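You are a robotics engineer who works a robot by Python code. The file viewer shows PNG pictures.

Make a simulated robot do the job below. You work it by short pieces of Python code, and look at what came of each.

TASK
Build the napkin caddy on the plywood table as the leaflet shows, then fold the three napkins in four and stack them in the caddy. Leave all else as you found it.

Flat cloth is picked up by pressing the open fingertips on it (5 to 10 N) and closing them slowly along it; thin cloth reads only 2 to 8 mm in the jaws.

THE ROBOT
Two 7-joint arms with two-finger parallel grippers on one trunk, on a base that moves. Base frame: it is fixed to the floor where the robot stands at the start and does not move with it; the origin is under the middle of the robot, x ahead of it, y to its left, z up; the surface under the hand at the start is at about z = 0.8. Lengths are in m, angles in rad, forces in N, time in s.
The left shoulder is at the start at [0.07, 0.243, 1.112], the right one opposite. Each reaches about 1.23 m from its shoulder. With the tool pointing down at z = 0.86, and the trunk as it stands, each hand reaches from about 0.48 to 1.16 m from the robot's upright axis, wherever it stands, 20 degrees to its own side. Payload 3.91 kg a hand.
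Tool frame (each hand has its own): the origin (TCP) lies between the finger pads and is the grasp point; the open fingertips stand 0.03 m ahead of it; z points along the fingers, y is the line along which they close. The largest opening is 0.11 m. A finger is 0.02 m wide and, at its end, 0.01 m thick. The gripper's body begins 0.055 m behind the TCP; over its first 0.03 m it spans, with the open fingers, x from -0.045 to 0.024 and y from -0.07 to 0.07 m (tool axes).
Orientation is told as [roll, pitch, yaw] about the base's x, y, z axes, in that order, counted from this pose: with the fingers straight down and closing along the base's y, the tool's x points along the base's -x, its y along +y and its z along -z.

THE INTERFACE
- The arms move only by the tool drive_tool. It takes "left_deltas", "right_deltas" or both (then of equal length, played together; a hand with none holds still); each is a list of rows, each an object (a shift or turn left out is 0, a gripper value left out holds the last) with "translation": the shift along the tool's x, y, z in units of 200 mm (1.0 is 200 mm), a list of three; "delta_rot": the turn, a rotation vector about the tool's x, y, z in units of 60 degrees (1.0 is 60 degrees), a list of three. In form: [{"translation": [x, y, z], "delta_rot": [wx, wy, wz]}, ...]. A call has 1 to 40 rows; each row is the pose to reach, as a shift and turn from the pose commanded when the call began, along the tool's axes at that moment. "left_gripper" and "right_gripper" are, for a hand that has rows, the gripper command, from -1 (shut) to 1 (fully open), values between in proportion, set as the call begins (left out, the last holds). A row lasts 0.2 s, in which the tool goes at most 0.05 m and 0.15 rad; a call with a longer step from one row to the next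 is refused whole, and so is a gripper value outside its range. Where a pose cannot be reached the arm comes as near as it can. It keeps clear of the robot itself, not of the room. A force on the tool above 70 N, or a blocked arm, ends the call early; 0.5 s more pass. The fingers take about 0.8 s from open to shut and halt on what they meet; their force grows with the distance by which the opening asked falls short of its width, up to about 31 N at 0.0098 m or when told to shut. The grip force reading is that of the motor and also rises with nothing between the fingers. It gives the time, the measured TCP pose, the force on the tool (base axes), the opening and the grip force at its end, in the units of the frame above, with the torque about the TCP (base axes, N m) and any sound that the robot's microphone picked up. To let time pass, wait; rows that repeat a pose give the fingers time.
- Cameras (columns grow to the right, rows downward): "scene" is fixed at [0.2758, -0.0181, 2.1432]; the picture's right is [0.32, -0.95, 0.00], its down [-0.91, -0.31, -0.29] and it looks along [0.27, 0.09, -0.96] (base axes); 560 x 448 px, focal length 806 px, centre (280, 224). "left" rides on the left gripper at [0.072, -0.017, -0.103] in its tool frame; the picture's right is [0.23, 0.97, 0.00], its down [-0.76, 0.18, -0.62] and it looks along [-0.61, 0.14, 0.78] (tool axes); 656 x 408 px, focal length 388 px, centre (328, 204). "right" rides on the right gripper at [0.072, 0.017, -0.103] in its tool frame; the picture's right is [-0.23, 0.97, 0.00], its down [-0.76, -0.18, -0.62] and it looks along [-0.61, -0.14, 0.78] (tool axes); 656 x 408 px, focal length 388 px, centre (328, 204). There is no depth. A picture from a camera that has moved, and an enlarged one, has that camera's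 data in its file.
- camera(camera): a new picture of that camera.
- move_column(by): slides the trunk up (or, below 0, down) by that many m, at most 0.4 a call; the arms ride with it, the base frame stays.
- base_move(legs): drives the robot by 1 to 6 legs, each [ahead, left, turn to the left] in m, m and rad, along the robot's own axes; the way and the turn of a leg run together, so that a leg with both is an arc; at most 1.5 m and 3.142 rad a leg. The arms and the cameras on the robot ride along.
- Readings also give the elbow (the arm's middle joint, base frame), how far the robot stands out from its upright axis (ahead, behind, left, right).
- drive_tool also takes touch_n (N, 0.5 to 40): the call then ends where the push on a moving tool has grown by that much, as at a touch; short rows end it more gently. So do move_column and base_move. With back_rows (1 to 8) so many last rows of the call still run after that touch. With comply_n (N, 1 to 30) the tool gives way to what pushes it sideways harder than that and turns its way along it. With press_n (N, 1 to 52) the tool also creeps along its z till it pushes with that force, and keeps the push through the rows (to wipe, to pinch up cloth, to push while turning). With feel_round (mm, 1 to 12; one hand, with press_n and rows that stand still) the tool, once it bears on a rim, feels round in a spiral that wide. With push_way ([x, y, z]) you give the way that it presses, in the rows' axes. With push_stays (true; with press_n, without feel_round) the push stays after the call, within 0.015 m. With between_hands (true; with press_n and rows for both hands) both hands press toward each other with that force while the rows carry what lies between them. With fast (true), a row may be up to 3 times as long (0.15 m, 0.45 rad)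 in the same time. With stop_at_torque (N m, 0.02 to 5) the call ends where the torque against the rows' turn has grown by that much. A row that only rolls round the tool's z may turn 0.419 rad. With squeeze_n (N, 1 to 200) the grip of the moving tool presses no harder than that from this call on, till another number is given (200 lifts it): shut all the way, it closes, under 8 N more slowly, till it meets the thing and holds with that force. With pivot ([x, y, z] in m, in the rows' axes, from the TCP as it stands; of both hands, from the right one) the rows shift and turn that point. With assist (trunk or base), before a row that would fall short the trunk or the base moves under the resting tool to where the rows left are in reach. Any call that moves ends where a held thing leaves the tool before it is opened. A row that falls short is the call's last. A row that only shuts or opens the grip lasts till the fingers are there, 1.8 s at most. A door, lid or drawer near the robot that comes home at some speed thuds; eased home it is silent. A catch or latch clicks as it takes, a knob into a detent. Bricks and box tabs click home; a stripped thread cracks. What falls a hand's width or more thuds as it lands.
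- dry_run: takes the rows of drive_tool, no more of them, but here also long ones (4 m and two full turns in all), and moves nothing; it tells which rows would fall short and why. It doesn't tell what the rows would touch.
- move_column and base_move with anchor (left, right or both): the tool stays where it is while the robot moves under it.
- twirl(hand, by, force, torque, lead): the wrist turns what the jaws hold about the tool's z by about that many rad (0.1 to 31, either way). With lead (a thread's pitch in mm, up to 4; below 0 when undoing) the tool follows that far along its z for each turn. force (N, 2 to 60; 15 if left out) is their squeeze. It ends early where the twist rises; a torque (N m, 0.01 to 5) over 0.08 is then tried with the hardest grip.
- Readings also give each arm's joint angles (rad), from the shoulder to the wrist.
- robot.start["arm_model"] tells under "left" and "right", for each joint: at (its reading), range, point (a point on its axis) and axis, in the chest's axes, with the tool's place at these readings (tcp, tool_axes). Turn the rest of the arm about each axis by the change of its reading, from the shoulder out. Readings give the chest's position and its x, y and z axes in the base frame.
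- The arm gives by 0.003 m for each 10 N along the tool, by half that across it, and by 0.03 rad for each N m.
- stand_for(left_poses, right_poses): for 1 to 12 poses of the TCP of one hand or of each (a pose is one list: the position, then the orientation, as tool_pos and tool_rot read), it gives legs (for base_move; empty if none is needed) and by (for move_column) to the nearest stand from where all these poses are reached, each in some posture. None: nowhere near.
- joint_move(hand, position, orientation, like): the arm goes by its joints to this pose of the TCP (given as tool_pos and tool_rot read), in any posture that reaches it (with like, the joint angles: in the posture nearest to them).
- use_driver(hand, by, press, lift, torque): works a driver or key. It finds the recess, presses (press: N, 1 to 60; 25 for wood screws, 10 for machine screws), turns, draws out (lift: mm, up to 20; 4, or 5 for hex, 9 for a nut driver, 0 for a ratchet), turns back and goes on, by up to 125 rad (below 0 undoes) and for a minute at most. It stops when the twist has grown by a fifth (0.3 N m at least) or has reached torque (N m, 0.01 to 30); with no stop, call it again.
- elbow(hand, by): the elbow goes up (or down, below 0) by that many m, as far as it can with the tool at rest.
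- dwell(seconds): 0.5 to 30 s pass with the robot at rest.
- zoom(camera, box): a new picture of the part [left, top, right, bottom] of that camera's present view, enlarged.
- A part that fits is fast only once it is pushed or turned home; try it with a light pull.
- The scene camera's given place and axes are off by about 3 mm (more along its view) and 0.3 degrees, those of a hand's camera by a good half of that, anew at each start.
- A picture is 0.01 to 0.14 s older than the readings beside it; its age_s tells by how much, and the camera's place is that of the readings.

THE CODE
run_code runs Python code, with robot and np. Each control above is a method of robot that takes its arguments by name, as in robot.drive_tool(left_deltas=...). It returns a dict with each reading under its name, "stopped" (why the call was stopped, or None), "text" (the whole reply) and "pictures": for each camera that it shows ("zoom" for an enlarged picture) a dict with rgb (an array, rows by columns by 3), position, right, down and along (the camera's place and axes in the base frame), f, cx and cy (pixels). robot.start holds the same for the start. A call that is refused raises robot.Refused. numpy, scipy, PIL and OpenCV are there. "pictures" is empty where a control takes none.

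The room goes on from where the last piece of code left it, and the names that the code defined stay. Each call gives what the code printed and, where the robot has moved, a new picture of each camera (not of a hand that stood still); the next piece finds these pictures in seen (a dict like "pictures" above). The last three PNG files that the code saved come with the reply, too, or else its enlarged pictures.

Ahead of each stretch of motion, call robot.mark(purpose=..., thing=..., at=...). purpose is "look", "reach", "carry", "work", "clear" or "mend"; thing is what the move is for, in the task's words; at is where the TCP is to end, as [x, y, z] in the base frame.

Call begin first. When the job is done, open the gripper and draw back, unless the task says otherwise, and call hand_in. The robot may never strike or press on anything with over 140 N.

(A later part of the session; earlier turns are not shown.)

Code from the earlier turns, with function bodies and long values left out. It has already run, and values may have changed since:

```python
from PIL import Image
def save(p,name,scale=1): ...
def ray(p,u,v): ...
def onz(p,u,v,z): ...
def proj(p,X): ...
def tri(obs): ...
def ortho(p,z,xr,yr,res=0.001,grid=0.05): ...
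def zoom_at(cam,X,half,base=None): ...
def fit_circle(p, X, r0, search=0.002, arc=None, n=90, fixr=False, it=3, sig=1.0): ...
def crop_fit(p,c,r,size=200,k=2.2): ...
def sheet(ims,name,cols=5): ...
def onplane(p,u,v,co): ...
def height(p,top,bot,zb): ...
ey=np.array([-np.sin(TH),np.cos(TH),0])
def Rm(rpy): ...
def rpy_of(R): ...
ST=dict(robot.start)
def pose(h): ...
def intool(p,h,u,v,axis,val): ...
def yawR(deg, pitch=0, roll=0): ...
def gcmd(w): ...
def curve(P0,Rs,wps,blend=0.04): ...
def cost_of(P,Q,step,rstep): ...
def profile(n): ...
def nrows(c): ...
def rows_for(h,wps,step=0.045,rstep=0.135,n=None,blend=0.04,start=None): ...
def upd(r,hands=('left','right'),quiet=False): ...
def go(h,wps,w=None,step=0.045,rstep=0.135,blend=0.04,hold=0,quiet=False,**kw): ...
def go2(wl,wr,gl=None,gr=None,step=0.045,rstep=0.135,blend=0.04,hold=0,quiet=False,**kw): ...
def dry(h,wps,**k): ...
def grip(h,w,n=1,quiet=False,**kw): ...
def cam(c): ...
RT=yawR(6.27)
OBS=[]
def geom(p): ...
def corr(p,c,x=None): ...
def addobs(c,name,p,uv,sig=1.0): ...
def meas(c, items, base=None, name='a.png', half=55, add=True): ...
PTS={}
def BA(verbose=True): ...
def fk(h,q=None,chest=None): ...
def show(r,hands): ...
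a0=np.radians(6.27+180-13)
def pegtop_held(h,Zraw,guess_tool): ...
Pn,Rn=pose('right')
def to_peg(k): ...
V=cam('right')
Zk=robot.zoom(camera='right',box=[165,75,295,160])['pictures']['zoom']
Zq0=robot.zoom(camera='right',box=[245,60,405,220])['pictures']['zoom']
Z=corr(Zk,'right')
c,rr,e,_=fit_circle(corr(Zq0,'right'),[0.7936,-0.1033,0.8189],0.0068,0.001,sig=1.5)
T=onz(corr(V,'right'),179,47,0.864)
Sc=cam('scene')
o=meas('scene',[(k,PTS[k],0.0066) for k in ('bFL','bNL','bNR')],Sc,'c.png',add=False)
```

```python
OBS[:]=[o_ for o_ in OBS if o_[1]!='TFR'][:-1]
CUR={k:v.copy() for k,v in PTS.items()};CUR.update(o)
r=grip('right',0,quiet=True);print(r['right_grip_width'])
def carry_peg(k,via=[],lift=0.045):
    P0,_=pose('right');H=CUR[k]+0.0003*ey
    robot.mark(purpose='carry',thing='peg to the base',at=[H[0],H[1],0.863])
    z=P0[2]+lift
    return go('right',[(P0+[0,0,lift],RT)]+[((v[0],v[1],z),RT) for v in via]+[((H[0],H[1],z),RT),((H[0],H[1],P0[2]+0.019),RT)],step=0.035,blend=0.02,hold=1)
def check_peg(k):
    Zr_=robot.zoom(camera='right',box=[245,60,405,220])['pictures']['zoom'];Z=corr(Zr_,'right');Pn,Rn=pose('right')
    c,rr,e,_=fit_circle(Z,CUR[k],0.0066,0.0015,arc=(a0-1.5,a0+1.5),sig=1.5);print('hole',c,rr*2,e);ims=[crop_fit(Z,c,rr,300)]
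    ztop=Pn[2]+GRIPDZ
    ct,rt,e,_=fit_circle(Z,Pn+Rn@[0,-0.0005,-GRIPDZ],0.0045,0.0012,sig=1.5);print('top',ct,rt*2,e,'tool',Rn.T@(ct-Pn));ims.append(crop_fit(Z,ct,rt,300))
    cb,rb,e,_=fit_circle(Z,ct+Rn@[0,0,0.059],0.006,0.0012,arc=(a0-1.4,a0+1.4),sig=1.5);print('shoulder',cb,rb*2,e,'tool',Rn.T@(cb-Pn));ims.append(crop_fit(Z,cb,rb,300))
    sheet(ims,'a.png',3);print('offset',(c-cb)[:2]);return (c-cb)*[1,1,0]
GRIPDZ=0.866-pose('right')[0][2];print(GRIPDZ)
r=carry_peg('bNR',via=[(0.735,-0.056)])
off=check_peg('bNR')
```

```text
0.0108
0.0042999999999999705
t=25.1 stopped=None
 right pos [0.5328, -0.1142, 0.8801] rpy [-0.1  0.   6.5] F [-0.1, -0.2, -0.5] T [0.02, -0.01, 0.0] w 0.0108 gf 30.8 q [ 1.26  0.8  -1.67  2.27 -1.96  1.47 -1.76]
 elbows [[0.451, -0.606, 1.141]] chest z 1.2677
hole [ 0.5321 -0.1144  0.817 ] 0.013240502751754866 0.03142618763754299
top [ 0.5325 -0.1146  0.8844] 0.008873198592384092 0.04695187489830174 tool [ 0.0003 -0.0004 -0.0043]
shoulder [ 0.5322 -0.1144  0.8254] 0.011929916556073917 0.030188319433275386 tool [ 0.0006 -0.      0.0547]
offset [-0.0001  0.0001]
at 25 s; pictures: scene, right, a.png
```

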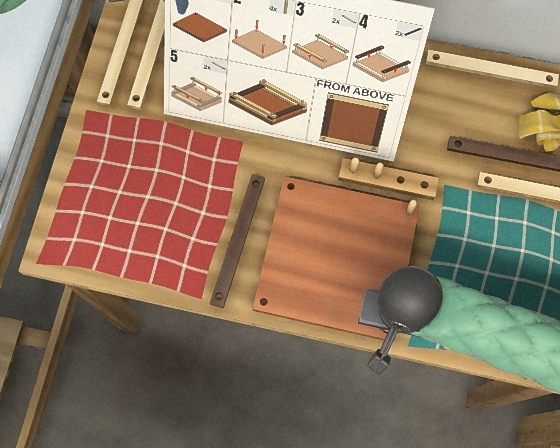

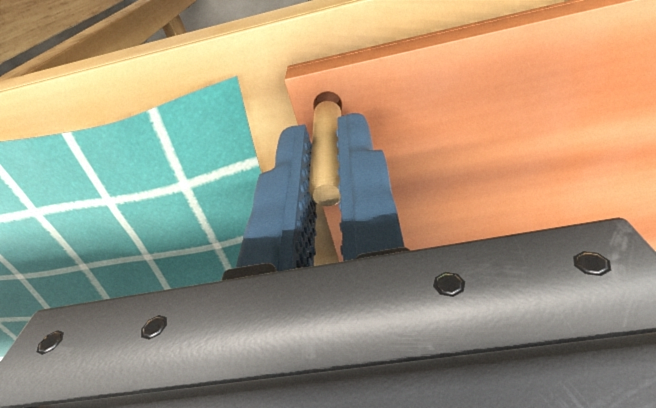

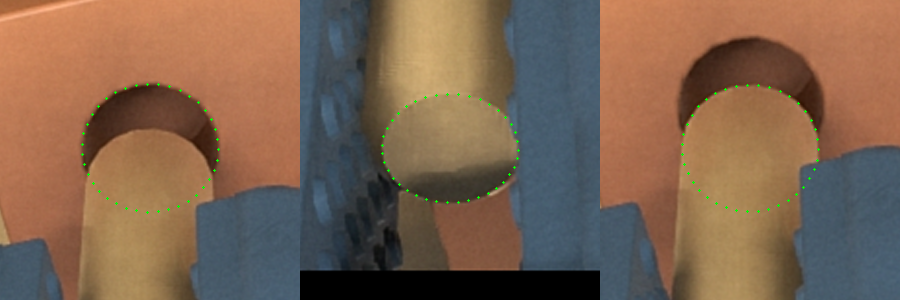

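```python
def press_peg(k,off):
    Pn,Rn=pose('right')
    robot.mark(purpose='work',thing='press the peg home',at=[CUR[k][0],CUR[k][1],0.865-GRIPDZ])
    go('right',[(Pn+off+[0,0,-0.008],RT)],step=0.005,touch_n=8,quiet=True)
    r=upd(robot.drive_tool(right_deltas=[{}]*8,press_n=24),['right'])
    Zr_=robot.zoom(camera='right',box=[255,90,395,240])['pictures']['zoom'];save(Zr_,'b.png',1.2);Z=corr(Zr_,'right');Pn,Rn=pose('right')
    for zz in (0.867,0.865,0.863):
        uv=proj(Z,Pn+Rn@[0,-0.0005,-GRIPDZ])
        c,rr,e,_=fit_circle(Z,onz(Z,*uv,zz),0.0045,0.0014,sig=1.5);print(zz,c,round(rr*2000,2),round(e,3),Rn.T@(c-Pn))
    print('top if no slip',Pn[2]+GRIPDZ)
press_peg('bNR',off)
```

```text
t=28.0 stopped=None
 right pos [0.5318, -0.1137, 0.8681] rpy [-0.1 -0.4  6.1] F [-2.6, -1.5, 22.8] T [-0.05, 0.13, 0.01] w 0.0108 gf 30.7 q [ 1.24  0.8  -1.68  2.26 -1.98  1.46 -1.75]
 extra {'left_mean force': [-0.17, -0.16, -0.28], 'right_mean force': [-1.89, -1.56, 17.94]}
 elbows [[0.45, -0.605, 1.1339]] chest z 1.2678
0.867 [ 0.5359 -0.1146  0.867 ] 9.4 0.034 [-0.004  -0.0013  0.0011]
0.865 [ 0.5374 -0.1148  0.865 ] 9.58 0.039 [-0.0055 -0.0017  0.0031]
0.863 [ 0.539 -0.115  0.863] 9.76 0.039 [-0.0069 -0.0021  0.0052]
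top if no slip 0.8724
at 28 s; pictures: scene, right, b.png
```

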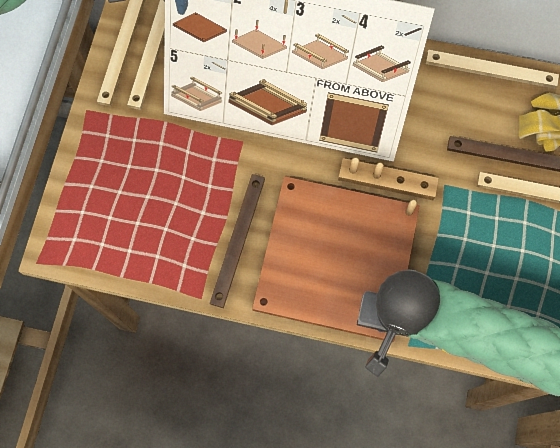

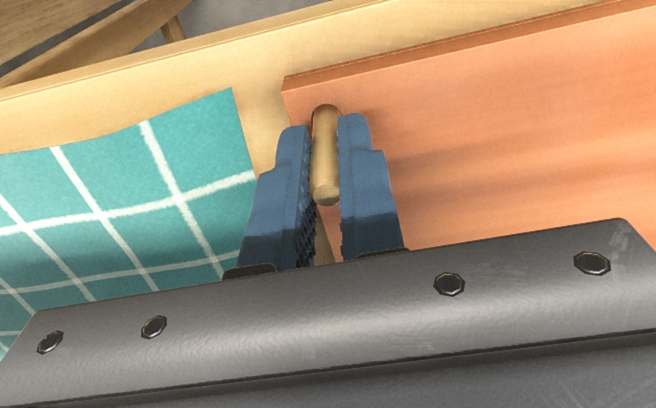

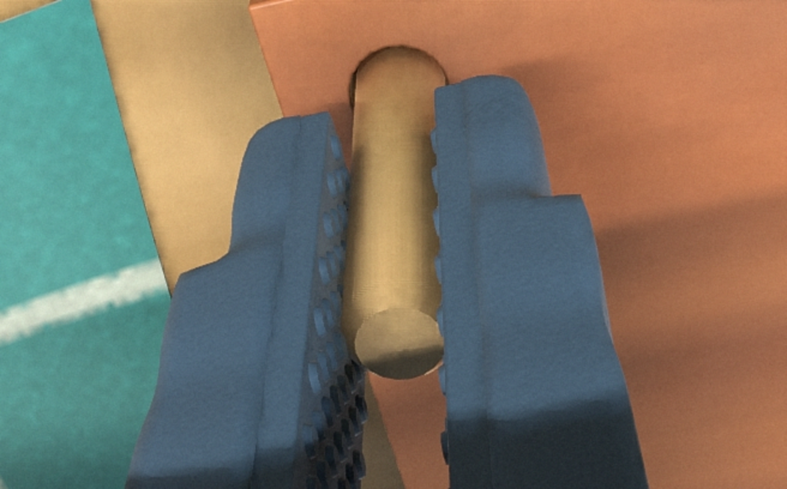

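```python
def pegtop(h,Hxy,name='b.png'):
    # height of the top of a peg that stands over Hxy, from its apparent place and size
    Zr_=robot.zoom(camera=h,box=[255,95,395,245])['pictures']['zoom'];Z=corr(Zr_,h);res=[]
    for zz in np.arange(0.862,0.878,0.001):
        X=np.array([Hxy[0],Hxy[1],zz]);c,rr,e,_=fit_circle(Z,X,0.0045,0.0009,sig=1.5,it=2)
        res.append((e+abs(rr-0.00448)*1500+np.linalg.norm(c-X)*100,zz,c,rr,e))
    b=min(res,key=lambda t:t[0]);print('peg top',b[2],'d %.2f e %.3f'%(b[3]*2000,b[4]));Image.fromarray(crop_fit(Z,b[2],b[3],500,4)).save(name);return b[2]
Pn,Rn=pose('right');d=(Rn.T@np.array([-0.0004,-0.0005,0])/0.2).tolist()
r=upd(robot.drive_tool(right_deltas=[{'translation':d}]*5,press_n=31),['right'])
print(pose('right')[0][2]+GRIPDZ);t=pegtop('right',CUR['bNR'])
```

```text
t=29.3 stopped=None
 right pos [0.532, -0.114, 0.8636] rpy [ 0.  -0.6  6.1] F [-0.5, -0.3, 25.9] T [0.03, 0.02, 0.01] w 0.0108 gf 31.2 q [ 1.23  0.8  -1.68  2.26 -2.    1.45 -1.75]
 extra {'left_mean force': [-0.18, -0.17, -0.29], 'right_mean force': [-0.44, -0.39, 25.38]}
 elbows [[0.448, -0.606, 1.132]] chest z 1.2678
0.8679
peg top [ 0.5322 -0.1143  0.87  ] d 8.92 e 0.040
at 29 s; pictures: scene, right, b.png
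```

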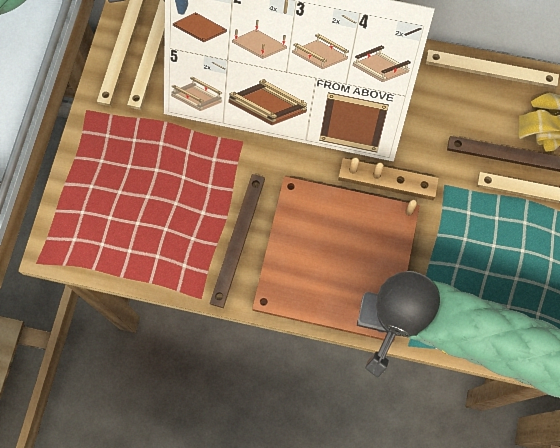

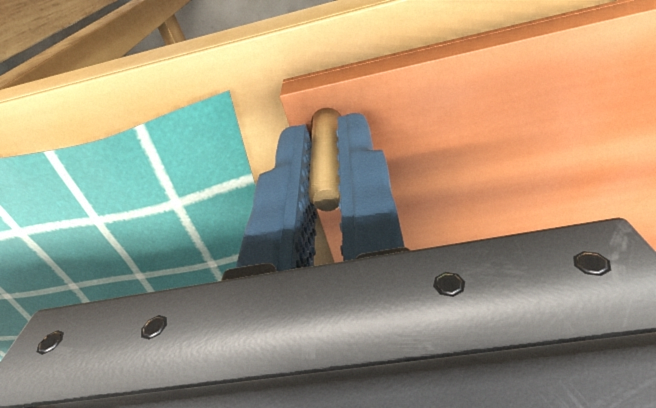

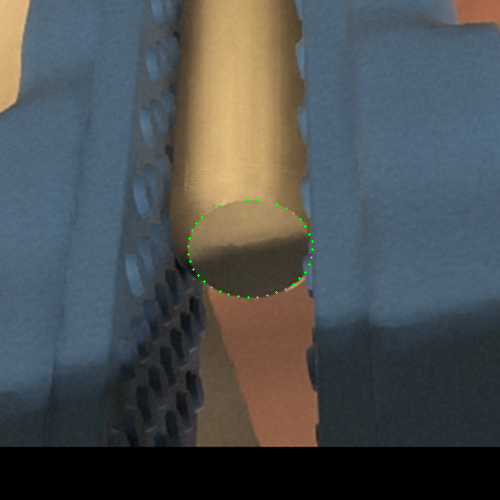

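```python
def thumb(T,force=45,n=7):
    Pn,Rn=pose('right');F=ST['right_ft_force'][2]
    robot.mark(purpose='work',thing='press the peg home from above',at=[T[0],T[1],0.895])
    if F>5: go('right',[(Pn+[0,0,F/2500],Rn)],step=0.006,quiet=True)
    grip('right',0.02,quiet=True)
    A=np.array([T[0],T[1],T[2]+0.03+0.006])+0.0004*ey
    go('right',[(A,RT)],step=0.025,quiet=True)
    grip('right',0,quiet=True)
    r=upd(robot.drive_tool(right_deltas=[{}]*n,press_n=force),['right'])
    return r
r=thumb(t,45,9)
save(robot.zoom(camera='right',box=[255,50,395,190])['pictures']['zoom'],'a.png',1.3)
```

```text
t=35.3 stopped=None
 right pos [0.5325, -0.1134, 0.8957] rpy [ 0.1 -0.3  6.6] F [-2.3, -1.9, 42.7] T [-0.12, 0.14, 0.01] w 0.0000 gf 24.5 q [ 1.26  0.81 -1.65  2.28 -1.94  1.48 -1.76]
 extra {'left_mean force': [-0.12, -0.11, -0.37], 'right_mean force': [-1.01, -1.42, 30.4]}
 elbows [[0.451, -0.608, 1.145]] chest z 1.2678
at 35 s; pictures: scene, right, a.png
```

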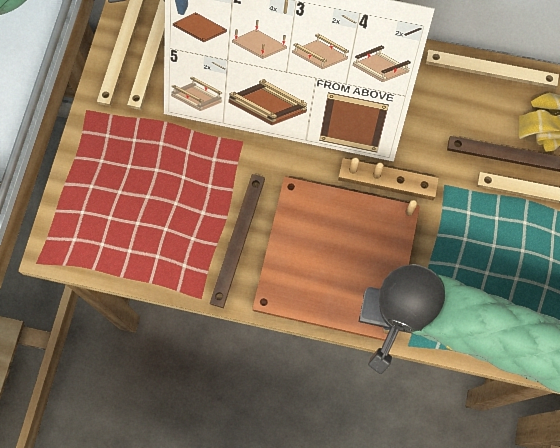

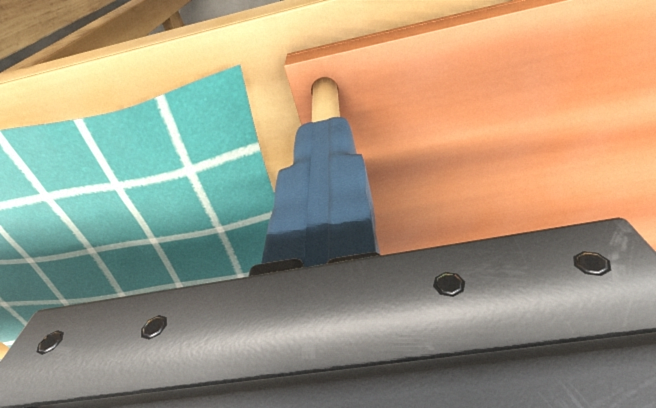

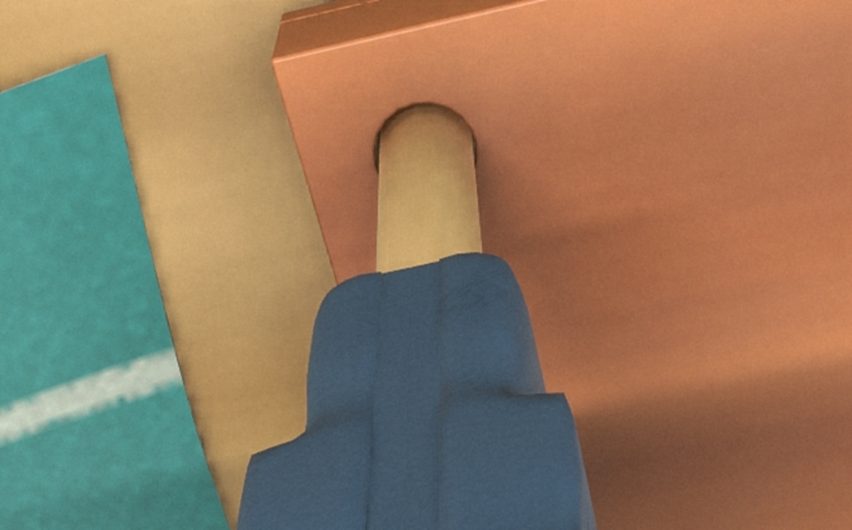

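```python
def go(h,wps,w=None,step=0.045,rstep=0.135,blend=0.04,hold=0,quiet=False,pre=0.0,**kw):
    P0,Rs=pose(h)
    rows=rows_for(h,wps,step,rstep,blend=blend,start=(P0-[0,0,pre],Rs));rows+= [rows[-1]]*hold
    a={h+'_deltas':rows}
    if w is not None: a[h+'_gripper']=gcmd(w)
    return upd(robot.drive_tool(**a,**kw),[h],quiet)
def preload(h): 
    F=ST[h+'_ft_force'][2];return F/2500 if F>2 else 0.0
Pn,_=pose('right');P=PTS['P2']+[0.0004,-0.0002,0]+0.0005*ey
robot.mark(purpose='clear',thing='peg',at=[Pn[0],Pn[1],0.915])
r=go('right',[((Pn[0],Pn[1],0.912),RT)],step=0.02,pre=preload('right'))
robot.mark(purpose='reach',thing='peg',at=[P[0],P[1],0.863])
r=go('right',[((0.70,-0.045,0.925),RT),((P[0],P[1],0.922),RT),((P[0],P[1],0.863),RT)],w=0.028,step=0.04,blend=0.02,hold=1)
Sc=cam('scene')
o=meas('scene',[('TFR',[0.7396,-0.0919,0.8655],0.0045,dict(search=0.0012)),('TNR',[0.532,-0.114,0.8655],0.0045,dict(search=0.0012)),('bFL',CUR['bFL'],0.0066),('bNL',CUR['bNL'],0.0066)],Sc,'a.png',add=False)
print(o['bFL']-CUR['bFL'],o['bNL']-CUR['bNL']);CUR.update(o)
u=(CUR['bFL']-CUR['bNL']);u/=np.linalg.norm(u);v=np.array([-u[1],u[0],0]);print(np.degrees(np.arctan2(u[1],u[0])),'expected FR',CUR['bFL']-0.208*v,'NR',CUR['bNL']-0.208*v)
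o2=meas('right',[('P2',PTS['P2'],0.0045,dict(search=0.001)),('TFR',o['TFR'],0.0045,dict(search=0.001))],None,'b.png',add=False)
```

```text
t=36.5 stopped=None
 right pos [0.5328, -0.1142, 0.9123] rpy [0.  0.1 6.1] F [0.0, 0.0, -0.3] T [0.01, 0.01, 0.0] w 0.0000 gf 24.4 q [ 1.28  0.81 -1.63  2.29 -1.9   1.5  -1.75]
 elbows [[0.452, -0.609, 1.152]] chest z 1.2676
t=39.0 stopped=None
 right pos [0.7843, -0.0188, 0.8631] rpy [0.  0.  6.1] F [0.2, 0.1, -0.2] T [0.0, 0.03, 0.01] w 0.0280 gf 0.1 q [ 1.3   0.48 -1.59  1.64 -1.83  1.43 -2.08]
 elbows [[0.547, -0.462, 1.136]] chest z 1.2688
TFR [ 0.7388 -0.0923  0.8655] d 9.07 e 0.046
TNR [ 0.5317 -0.114   0.8655] d 9.03 e 0.035
bFL [0.7161 0.1145 0.817 ] d 13.07 e 0.046
bNL [0.5092 0.0923 0.817 ] d 13.09 e 0.063
[-0.0004 -0.0004  0.    ] [-0.0005 -0.0003  0.    ]
6.116895538955533 expected FR [ 0.7383 -0.0924  0.817 ] NR [ 0.5314 -0.1145  0.817 ]
P2 [ 0.7841 -0.0196  0.8661] d 8.92 e 0.015
TFR [ 0.7389 -0.0923  0.8655] d 9.08 e 0.017
at 39 s; pictures: scene, right, a.png, b.png
```

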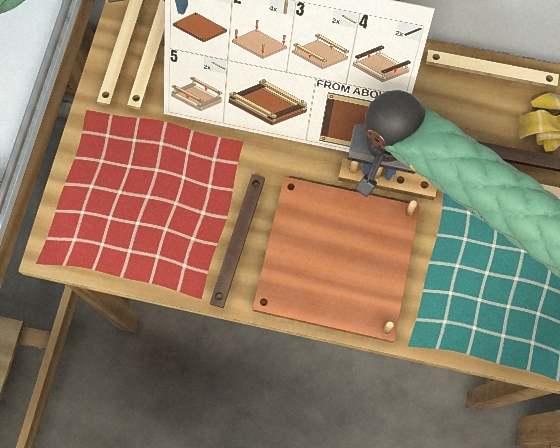

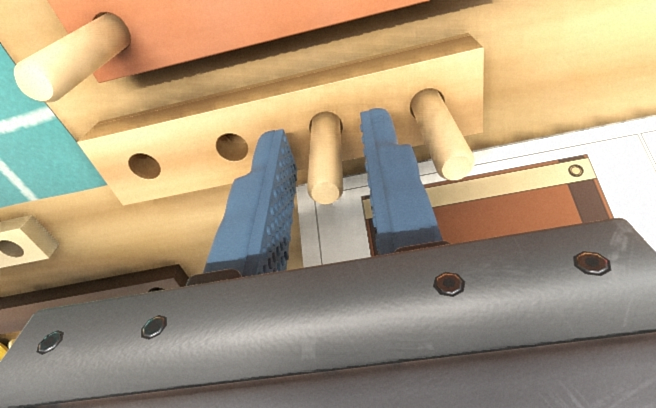

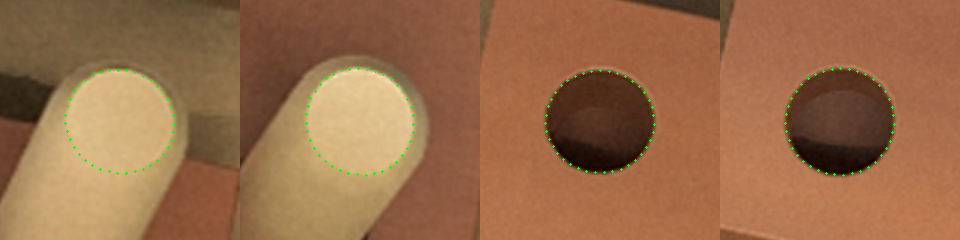

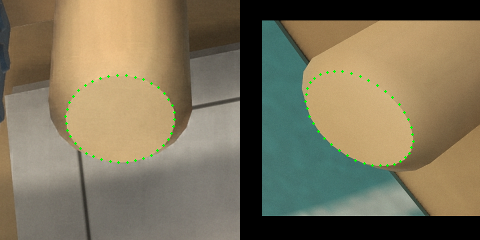

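```python
r=grip('right',0,quiet=True);print(r['right_grip_width'])
GRIPDZ=0.866-pose('right')[0][2];print(GRIPDZ)
H=CUR['bNL'];dry('right',[((0.78,-0.02,0.905),RT),((H[0],H[1],0.905),RT),((H[0],H[1],0.86),RT)])
r=carry_peg('bNL',via=[(0.745,-0.018)],lift=0.04)
off=check_peg('bNL')
```

```text
0.0108
0.0023999999999999577
every row is in reach
t=42.4 stopped=None
 right pos [0.5098, 0.0917, 0.882] rpy [0.  0.1 6.1] F [-0.1, -0.2, -0.3] T [0.03, -0.01, 0.0] w 0.0108 gf 31.0 q [ 1.24  0.38 -1.66  2.12 -1.95  1.56 -1.49]
 elbows [[0.557, -0.408, 1.099]] chest z 1.2688
hole [0.5094 0.0923 0.817 ] 0.013310138900127187 0.0426988306310318
top [0.5104 0.0914 0.8844] 0.008894930211825334 0.036178779232866734 tool [-0.0006 -0.0003 -0.0024]
shoulder [0.51   0.0915 0.8254] 0.011959165093456344 0.03302918653880779 tool [-0.0003 -0.0002  0.0566]
offset [-0.0006  0.0007]
at 42 s; pictures: scene, right, a.png
```

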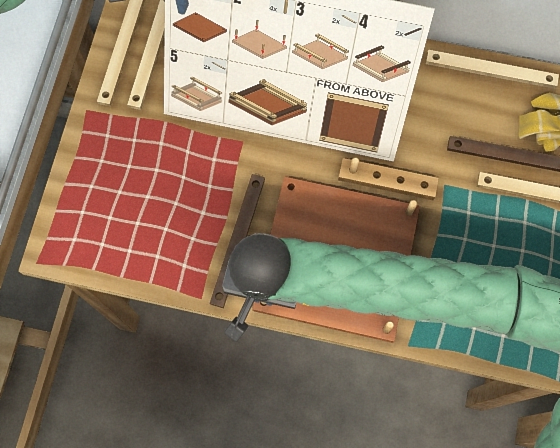

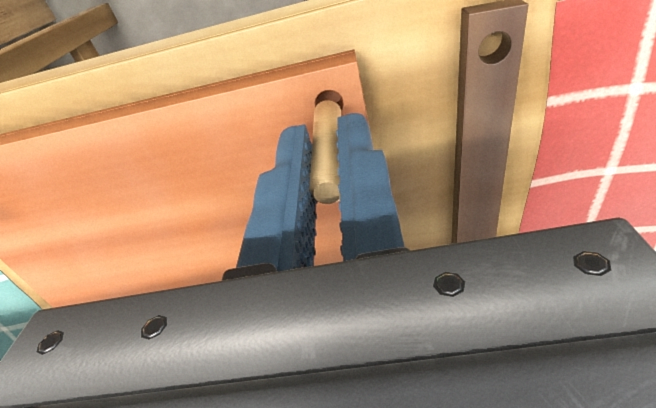

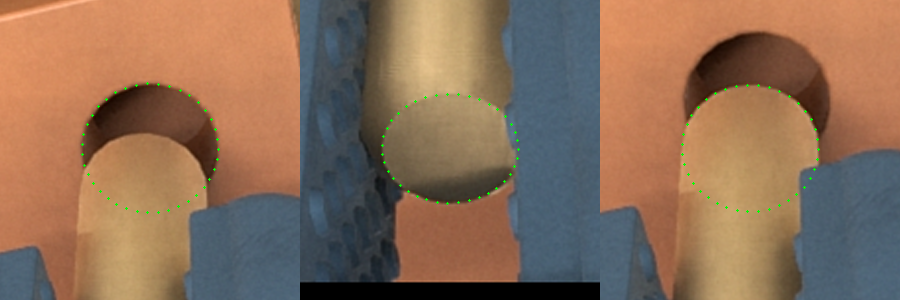

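```python
o_=meas('right',[('d1N',PTS['d1N'],0.0069)],None,'c.png')
def press_peg(k,off):
    Pn,Rn=pose('right')
    robot.mark(purpose='work',thing='press the peg home',at=[CUR[k][0],CUR[k][1],0.8655-GRIPDZ])
    go('right',[(Pn+off+[0,0,-0.002],RT),(Pn+off+[0,0,-0.009],RT)],step=0.005,touch_n=8,quiet=True,blend=0.001)
    r=upd(robot.drive_tool(right_deltas=[{}]*8,press_n=27),['right'])
    print('top if no slip',pose('right')[0][2]+GRIPDZ)
    return pegtop('right',CUR[k])
t=press_peg('bNL',off)
```

```text
d1N [0.4954 0.1667 0.8113] d 13.94 e 0.051
t=45.3 stopped=None
 right pos [0.5087, 0.0932, 0.8624] rpy [-0.2 -0.5  6.6] F [-2.0, -6.3, 24.5] T [-0.13, 0.0, 0.0] w 0.0108 gf 31.4 q [ 1.22  0.37 -1.68  2.1  -1.99  1.54 -1.5 ]
 extra {'left_mean force': [-0.05, 0.15, -0.29], 'right_mean force': [-1.86, -3.94, 16.31]}
 elbows [[0.555, -0.405, 1.09]] chest z 1.269
top if no slip 0.8648
peg top [0.5098 0.0929 0.865 ] d 8.94 e 0.026
at 45 s; pictures: scene, right, c.png, b.png
```

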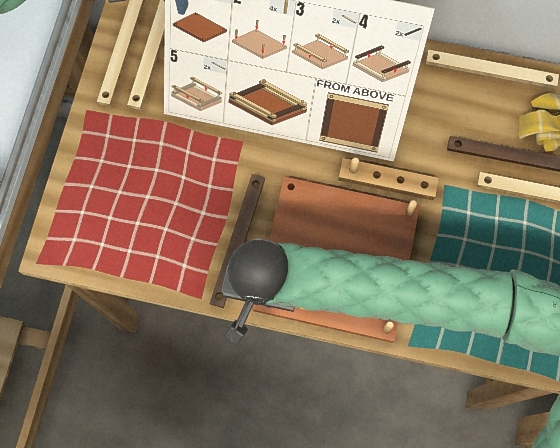

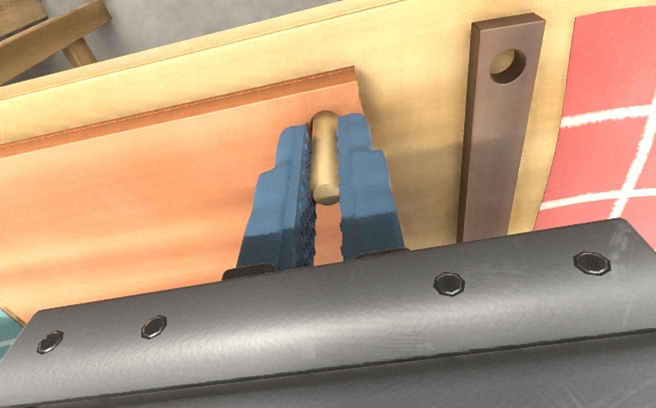

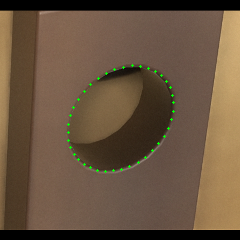

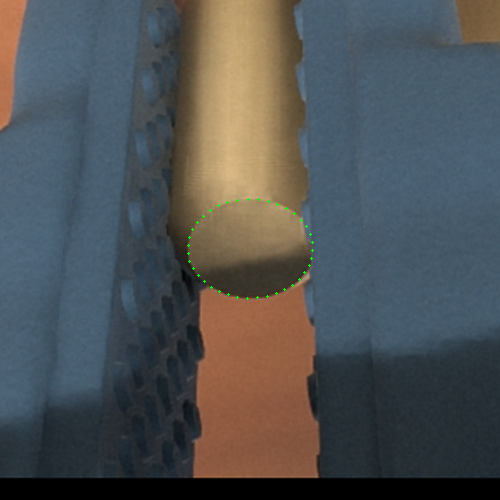

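```python
def pull_check():
    Pn,Rn=pose('right');r=go('right',[(Pn+[0,0,0.0018],Rn)],step=0.005,pre=preload('right'),hold=2)
pull_check()
Pn,_=pose('right');P=PTS['P1']+0.0005*ey
robot.mark(purpose='clear',thing='peg',at=[Pn[0],Pn[1],0.915])
grip('right',0.028,quiet=True)
robot.mark(purpose='reach',thing='peg',at=[P[0],P[1],0.863])
r=go('right',[((Pn[0],Pn[1],0.922),RT),((P[0],P[1],0.922),RT),((P[0],P[1],0.863),RT)],step=0.04,blend=0.016,hold=1)
Sc=cam('scene')
o=meas('scene',[('TNL',[0.5095,0.0925,0.8655],0.0045,dict(search=0.0012)),('TNR',CUR['TNR'],0.0045,dict(search=0.0012)),('bFL',CUR['bFL'],0.0066)],Sc,'a.png',add=False)
print(o['bFL']-CUR['bFL']);CUR.update(o)
o2=meas('right',[('P1',PTS['P1'],0.0045,dict(search=0.001))],None,'b.png',add=False)
```

```text
t=46.4 stopped=None
 right pos [0.509, 0.0931, 0.864] rpy [ 0.1 -0.3  6.6] F [-0.1, 0.0, -3.9] T [0.06, 0.02, 0.02] w 0.0108 gf 31.4 q [ 1.23  0.38 -1.68  2.11 -1.98  1.54 -1.5 ]
 extra {'left_mean force': [-0.34, 0.18, -0.22], 'right_mean force': [0.32, -0.31, -3.9]}
 elbows [[0.555, -0.407, 1.091]] chest z 1.2688
t=50.1 stopped=None
 right pos [0.7793, 0.0212, 0.8617] rpy [-0.1  0.3  6.1] F [-0.2, -0.2, 0.1] T [0.02, -0.02, 0.01] w 0.0278 gf 0.0 q [ 1.3   0.42 -1.6   1.61 -1.83  1.44 -2.04]
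 elbows [[0.559, -0.43, 1.132]] chest z 1.2688
TNL [0.5098 0.0935 0.8655] d 9.02 e 0.036
TNR [ 0.5316 -0.1135  0.8655] d 9.03 e 0.036
bFL [0.7165 0.1146 0.817 ] d 13.04 e 0.051
[0.0004 0.0002 0.    ]
P1 [0.7791 0.0216 0.8661] d 8.91 e 0.017
at 50 s; pictures: scene, right, a.png, b.png
```

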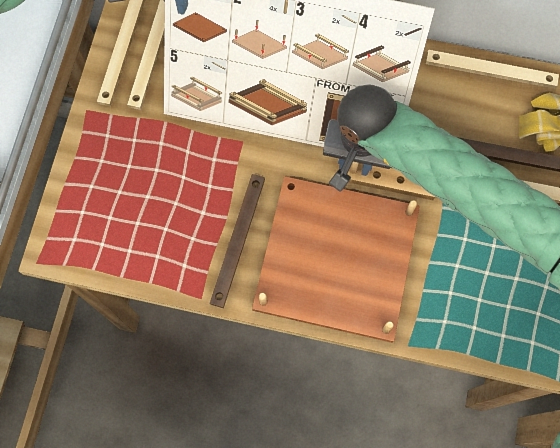

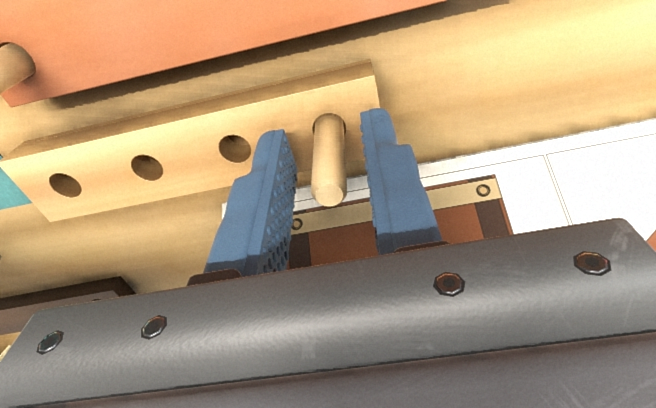

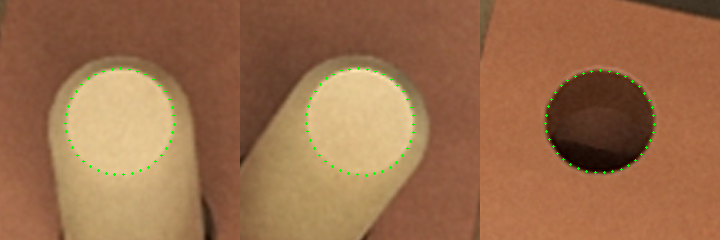

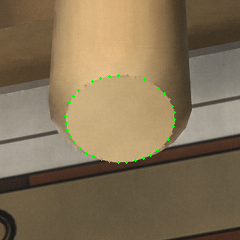

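```python
r=grip('right',0,quiet=True);print(r['right_grip_width'])
GRIPDZ=0.866-pose('right')[0][2];print(GRIPDZ)
r=carry_peg('bFL',lift=0.036)
off=check_peg('bFL')
o_=meas('right',[('d1F',PTS['d1F'],0.0069)],None,'c.png')
```

```text
0.0108
0.0040000000000000036
t=52.2 stopped=None
 right pos [0.716, 0.1147, 0.8811] rpy [-0.1 -0.1  6.1] F [-0.1, -0.2, -0.5] T [0.02, 0.0, 0.0] w 0.0108 gf 31.1 q [ 1.3   0.3  -1.6   1.68 -1.85  1.48 -1.86]
 elbows [[0.578, -0.37, 1.13]] chest z 1.2688
hole [0.7166 0.1145 0.817 ] 0.013261237476649887 0.03003814047904468
top [0.7164 0.1143 0.8851] 0.008925754923824483 0.05305406089842101 tool [-0.0004 -0.0004 -0.004 ]
shoulder [0.7163 0.1146 0.8261] 0.011920722526420556 0.03245627791139457 tool [-0.0002 -0.0001  0.055 ]
offset [ 0.0003 -0.    ]
d1F [0.7032 0.1752 0.8113] d 13.77 e 0.056
at 52 s; pictures: scene, right, a.png, c.png
```

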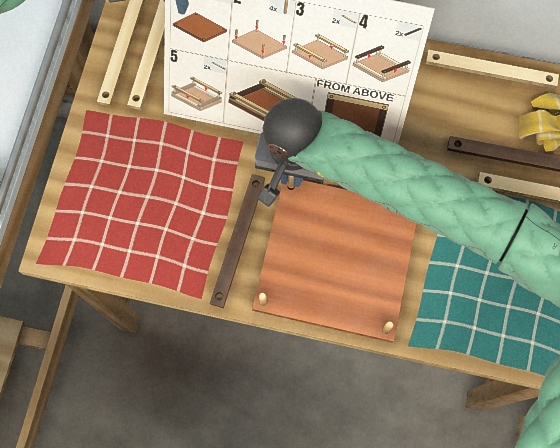

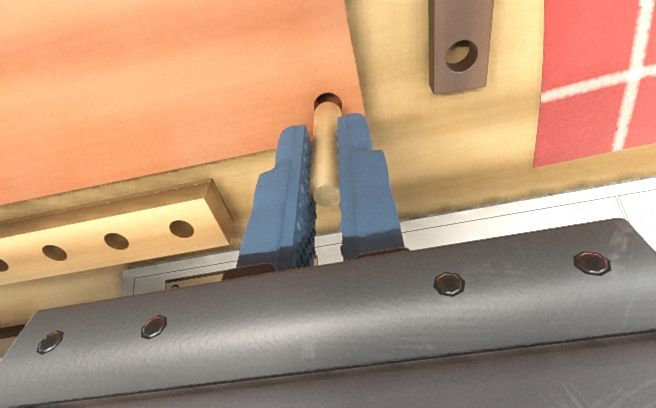

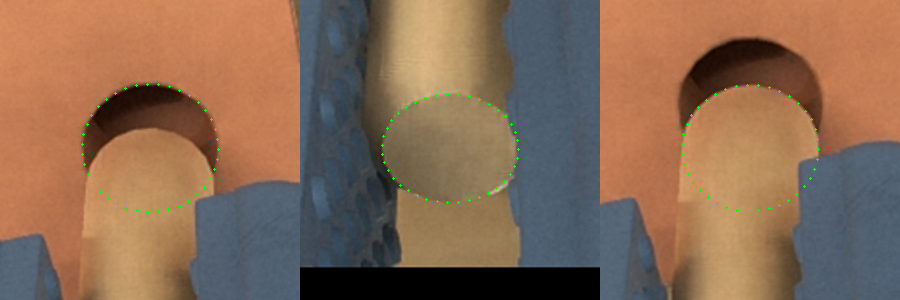

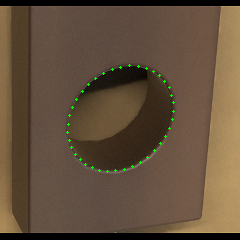

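```python
t=press_peg('bFL',off)
```

```text
t=54.9 stopped=None
 right pos [0.7167, 0.1152, 0.8642] rpy [ 0.1 -0.1  6.4] F [-1.3, -2.5, 22.7] T [-0.11, 0.09, 0.0] w 0.0108 gf 30.7 q [ 1.29  0.3  -1.61  1.66 -1.86  1.47 -1.88]
 extra {'left_mean force': [-0.29, 0.09, -0.23], 'right_mean force': [-2.39, -2.11, 18.88]}
 elbows [[0.576, -0.367, 1.121]] chest z 1.2689
top if no slip 0.8682
peg top [0.717  0.1149 0.869 ] d 8.83 e 0.039
at 55 s; pictures: scene, right, b.png
```

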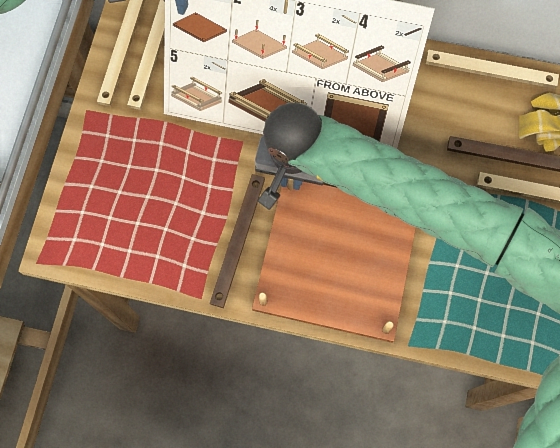

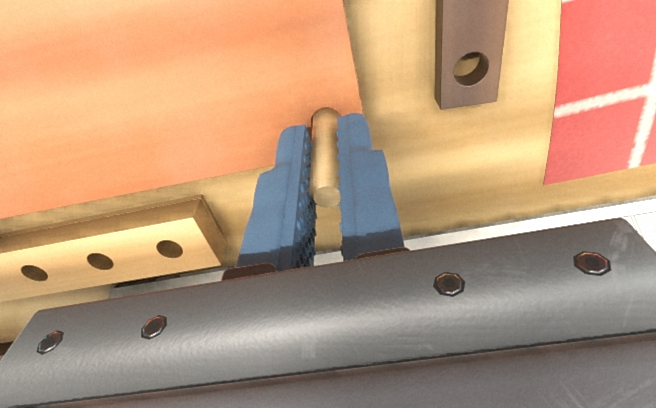

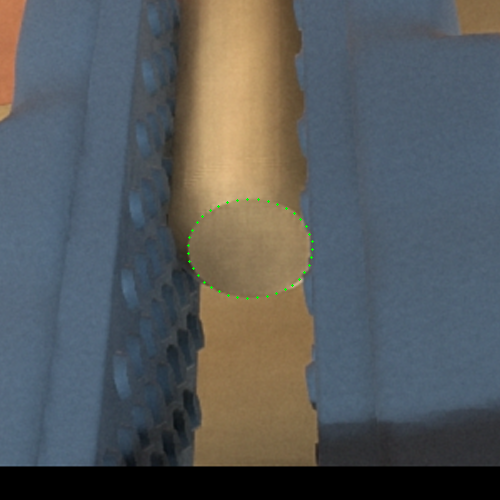

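```python
r=thumb(np.array([0.7167,0.1146,0.869]),45,9)
```

```text
t=60.4 stopped=None
 right pos [0.717, 0.1153, 0.8957] rpy [0.  0.  6.4] F [-3.8, -4.0, 43.6] T [-0.15, 0.14, 0.01] w 0.0000 gf 24.4 q [ 1.32  0.3  -1.59  1.67 -1.83  1.49 -1.87]
 extra {'left_mean force': [-0.05, 0.14, -0.25], 'right_mean force': [-1.7, -2.43, 30.72]}
 elbows [[0.58, -0.368, 1.137]] chest z 1.269
at 60 s; pictures: scene, right
```

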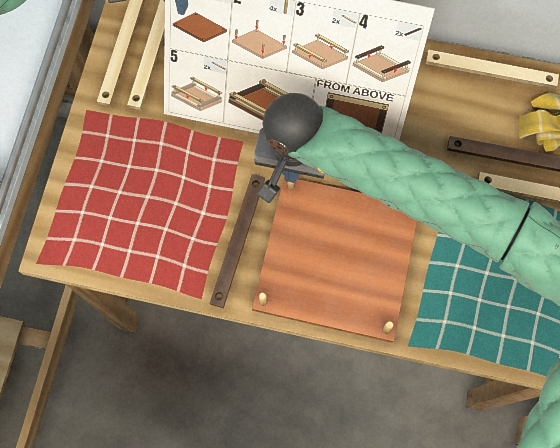

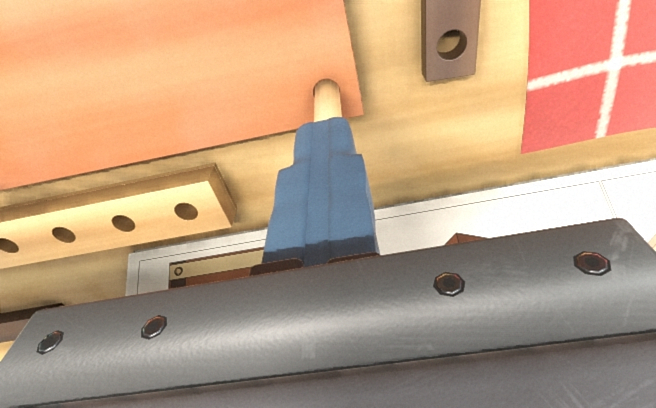

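```python
robot.mark(purpose='clear',thing='peg',at=[0.717,0.115,0.958])
r=upd(robot.move_column(by=0.08))
```

```text
t=62.0 stopped=None
 left pos [0.8341, 0.3864, 1.2037] rpy [ 0.   0.1 -0.1] F [-0.5, 0.3, -0.3] T [-0.05, -0.07, 0.0] w 0.1100 gf 0.0 q [ 1.52  0.96 -1.39  1.64  1.54 -1.7   0.68]
 right pos [0.7175, 0.1152, 0.9565] rpy [0.1 0.1 6.4] F [-0.1, -0.2, -0.3] T [0.02, -0.02, 0.0] w 0.0000 gf 24.0 q [ 1.3   0.3  -1.6   1.67 -1.85  1.48 -1.87]
 elbows [[0.411, 0.663, 1.337], [0.578, -0.37, 1.207]] chest z 1.3473
at 62 s; pictures: scene, right, left
```

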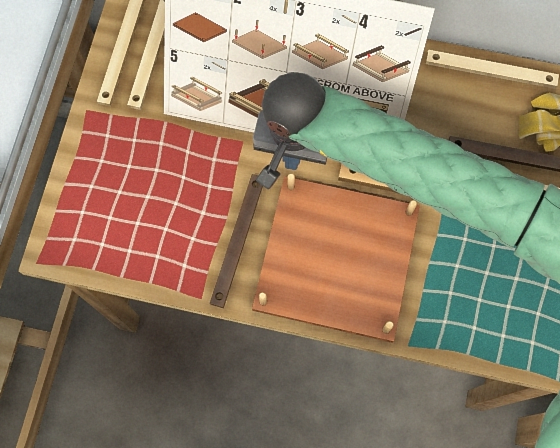

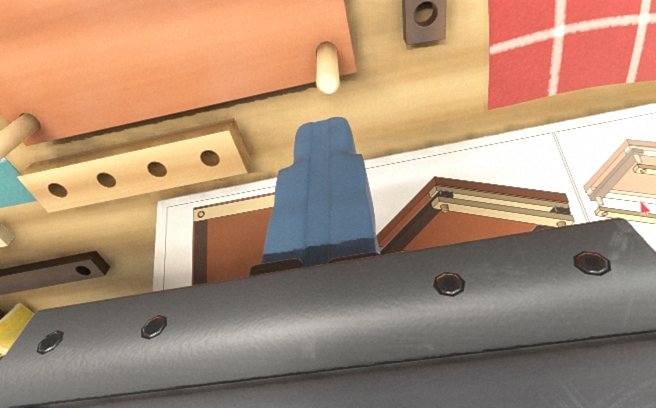

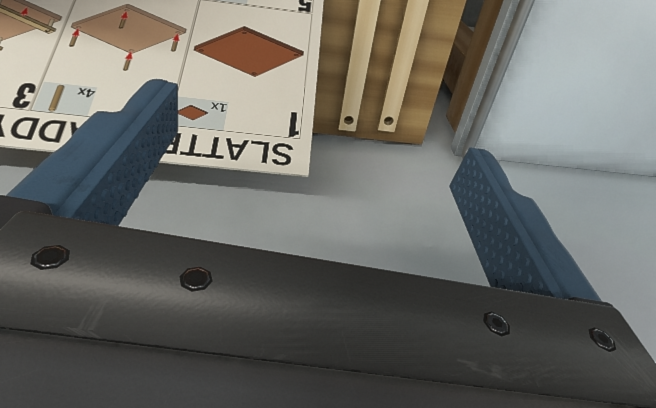

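```python
Sc=cam('scene')
o=meas('scene',[(k,X,0.0045,dict(search=0.0014)) for k,X in [('TFL',[0.7165,0.1146,0.8655]),('TFR',CUR['TFR']),('TNL',CUR['TNL']),('TNR',CUR['TNR'])]],Sc,'a.png')
CUR.update(o)
for a,b in [('TFL','TFR'),('TNL','TNR'),('TFL','TNL'),('TFR','TNR')]:
    d=CUR[a]-CUR[b];print(a,b,np.linalg.norm(d),np.degrees(np.arctan2(d[1],d[0])))
o=meas('right',[('TFL',CUR['TFL'],0.0045,dict(search=0.001)),('d1F',PTS['d1F'],0.0069)],None,'b.png')
o=meas('left',[('l1F',PTS['l1F'],0.0068),('l2F',PTS['l2F'],0.0068)],None,'b.png')
def slat(a,b,src=None):
    src=PTS if src is None else src
    d=src[a]-src[b];return (src[a]+src[b])/2,np.degrees(np.arctan2(d[1],d[0]))
C,ang=slat('r1R','r1L');print(C,ang)
robot.mark(purpose='reach',thing='light slat',at=[C[0],C[1],0.834])
dry('right',[((0.835,-0.215,1.0),yawR(ang)),((C[0],C[1],0.834),yawR(ang))])
r=go('right',[((0.835,-0.215,1.0),yawR(ang))],w=0.045)
```

```text
TFL [0.7174 0.1154 0.8655] d 8.98 e 0.032
TFR [ 0.739  -0.0921  0.8655] d 9.00 e 0.046
TNL [0.5099 0.0936 0.8655] d 9.01 e 0.039
TNR [ 0.5317 -0.1134  0.8655] d 9.00 e 0.034
TFL TFR 0.20868128553375362 95.93159291552365
TNL TNR 0.20817295154116142 95.999374449052
TFL TNL 0.20866047103858995 6.00473988671855
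TFR TNR 0.20841417078226762 5.865038590473802
TFL [0.7177 0.1153 0.8655] d 9.00 e 0.016
d1F [0.7034 0.1751 0.8113] d 13.78 e 0.063
l1F [0.9824 0.5072 0.8113] d 13.56 e 0.051
l2F [0.994  0.4526 0.8113] d 13.52 e 0.043
[ 0.8544 -0.3095  0.8113] -83.00260295559407
every row is in reach
t=65.0 stopped=None
 right pos [0.8337, -0.2158, 1.0009] rpy [  0.    0.  -83.2] F [0.1, -0.1, -0.2] T [0.0, 0.01, 0.01] w 0.0448 gf 0.0 q [ 1.27  0.74 -1.42  1.64 -1.8   1.52 -0.8 ]
 elbows [[0.477, -0.579, 1.228]] chest z 1.3474
at 65 s; pictures: scene, right, a.png, b.png
```

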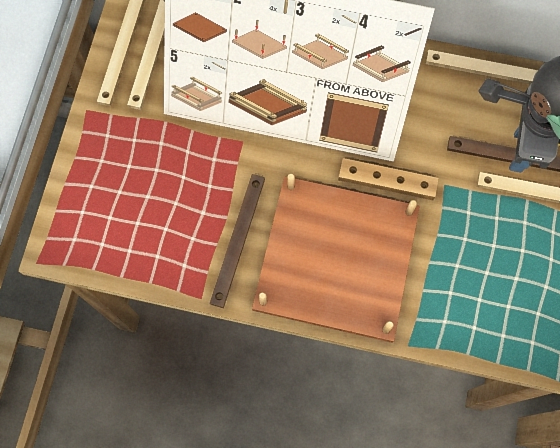

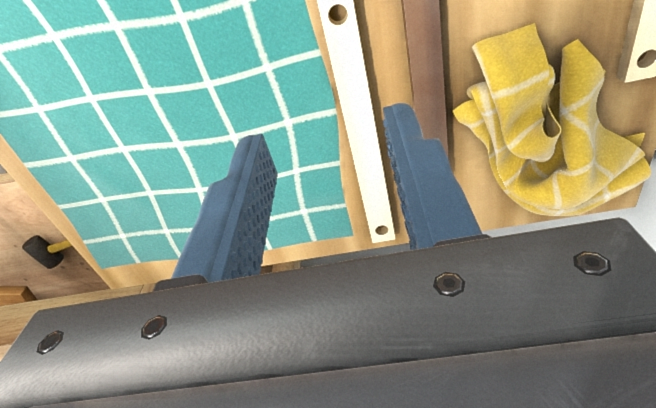

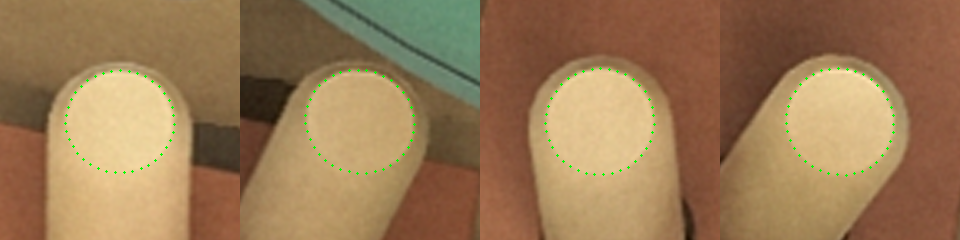

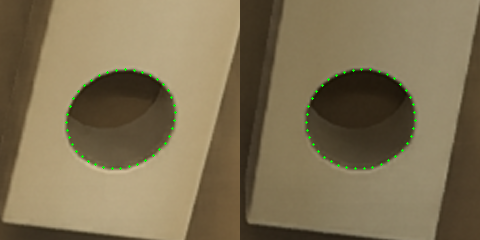

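```python
V=cam('right');VY1=V
o=meas('right',[('r1L',PTS['r1L'],0.0068),('r1R',PTS['r1R'],0.0068)],V,'a.png')
ZT=[0.8014,0.001]
x=BA()
ZY1=robot.zoom(camera='right',box=[430,10,656,230])['pictures']['zoom'];save(ZY1,'b.png',1.6)
Image.fromarray(ortho(corr(V,'right'),0.802,(0.45,1.15),(-0.55,-0.1))).save('c.png')
```

```text
r1L [ 0.8399 -0.2065  0.8114] d 13.67 e 0.037
r1R [ 0.8652 -0.4129  0.8113] d 13.54 e 0.051
cost 3.3738477953301738 table z 0.8015657273334778 spacing 0.20794322585015387
scene [-2.0916  1.1458  2.245  -3.5093 -0.8577 -1.6387]
left [-0.0169  0.0443  0.2397 -0.3791 -0.9078 -0.7124]
right [ 0.3611 -0.5696 -0.7236  1.4521 -0.7399 -0.2703]
worst [('scene', 'P2', array([-0.9,  0.4])), ('right', 'P2', array([-0.5,  0.6])), ('right', 'P4', array([0.2, 0.5])), ('right', 'bFR', array([ 0.2, -0.4]))]
{'P1': [0.7786, 0.0227, 0.8662], 'P2': [0.7831, -0.0189, 0.8663], 'P3': [0.788, -0.0607, 0.8662], 'P4': [0.7926, -0.1025, 0.8662], 'bFL': [0.716, 0.1163, 0.8171], 'bFR': [0.7391, -0.0904, 0.8171], 'bNL': [0.5094, 0.0932, 0.8171], 'bNR': [0.5325, -0.1135, 0.8171], 'd1F': [0.7023, 0.176, 0.8114], 'd1N': [0.4945, 0.1674, 0.8114], 'd2L': [0.8898, -0.1378, 0.8114], 'd2R': [0.9162, -0.344, 0.8113], 'kFR': [0.8133, -0.1221, 0.8191], 'kNL': [0.7589, 0.0426, 0.8191], 'kNR': [0.7778, -0.1262, 0.8191], 'l1F': [0.9818, 0.5069, 0.8114], 'l1N': [0.7747, 0.4888, 0.8114], 'l2F': [0.9935, 0.4524, 0.8114], 'l2N': [0.7863, 0.4343, 0.8114], 'r1L': [0.8407, -0.2054, 0.8114], 'r1R': [0.8661, -0.4118, 0.8113], 'r2L': [1.0416, -0.0545, 0.8114], 'r2R': [1.0664, -0.2609, 0.8114], 'TFL': [0.7164, 0.1162, 0.866], 'TFR': [0.7379, -0.0913, 0.866], 'TNL': [0.509, 0.0944, 0.866], 'TNR': [0.5307, -0.1126, 0.866]}
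at 65 s; pictures: a.png, b.png, c.png
```

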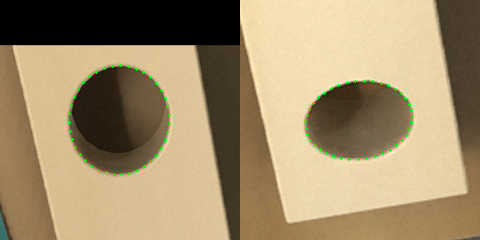

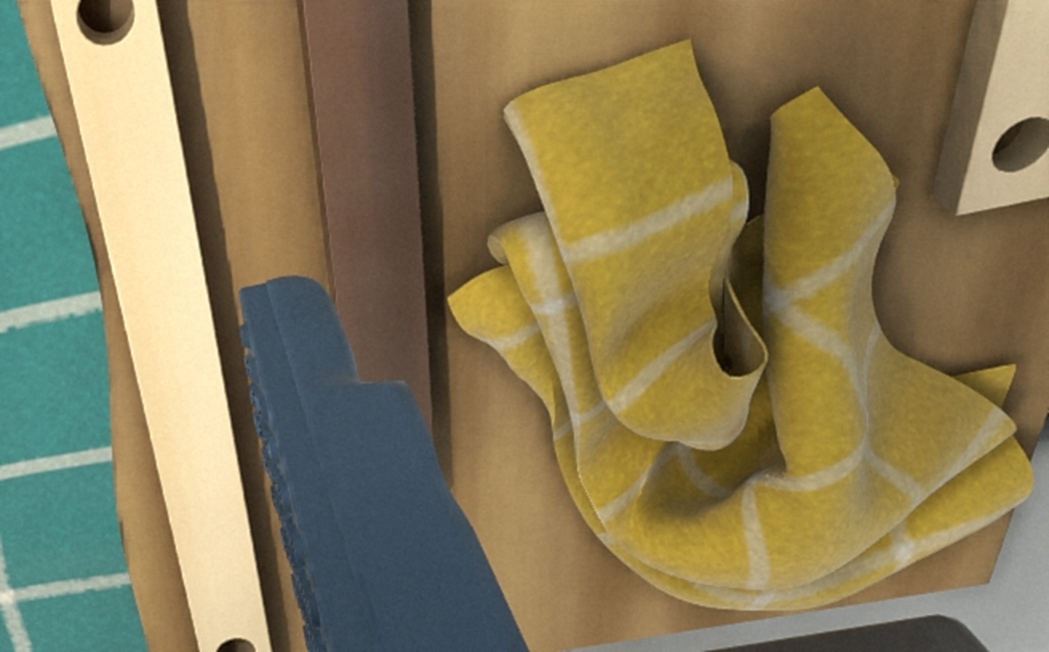

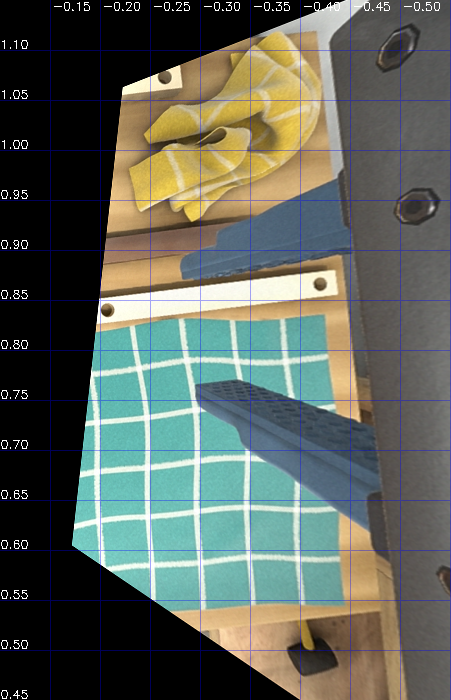

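```python
CUR={k:v.copy() for k,v in PTS.items()}
C,ang=slat('r1R','r1L');RS=yawR(ang);print(C,ang)
r=go('right',[((C[0],C[1],0.89),RS),((C[0],C[1],0.835),RS)],w=0.038,step=0.035,blend=0.03,hold=1)
Zq0=robot.zoom(camera='right',box=[190,0,470,250])['pictures']['zoom'];save(Zq0,'a.png',1.5)
```

```text
[ 0.8534 -0.3086  0.8114] -83.00577492581043
t=67.2 stopped=None
 right pos [0.8533, -0.3091, 0.8343] rpy [  0.    0.  -83.2] F [0.1, 0.0, -0.1] T [0.0, 0.02, 0.0] w 0.0378 gf 0.1 q [ 1.12  0.76 -1.46  1.42 -1.88  1.31 -1.  ]
 elbows [[0.448, -0.587, 1.168]] chest z 1.3475
at 67 s; pictures: scene, right, a.png
```

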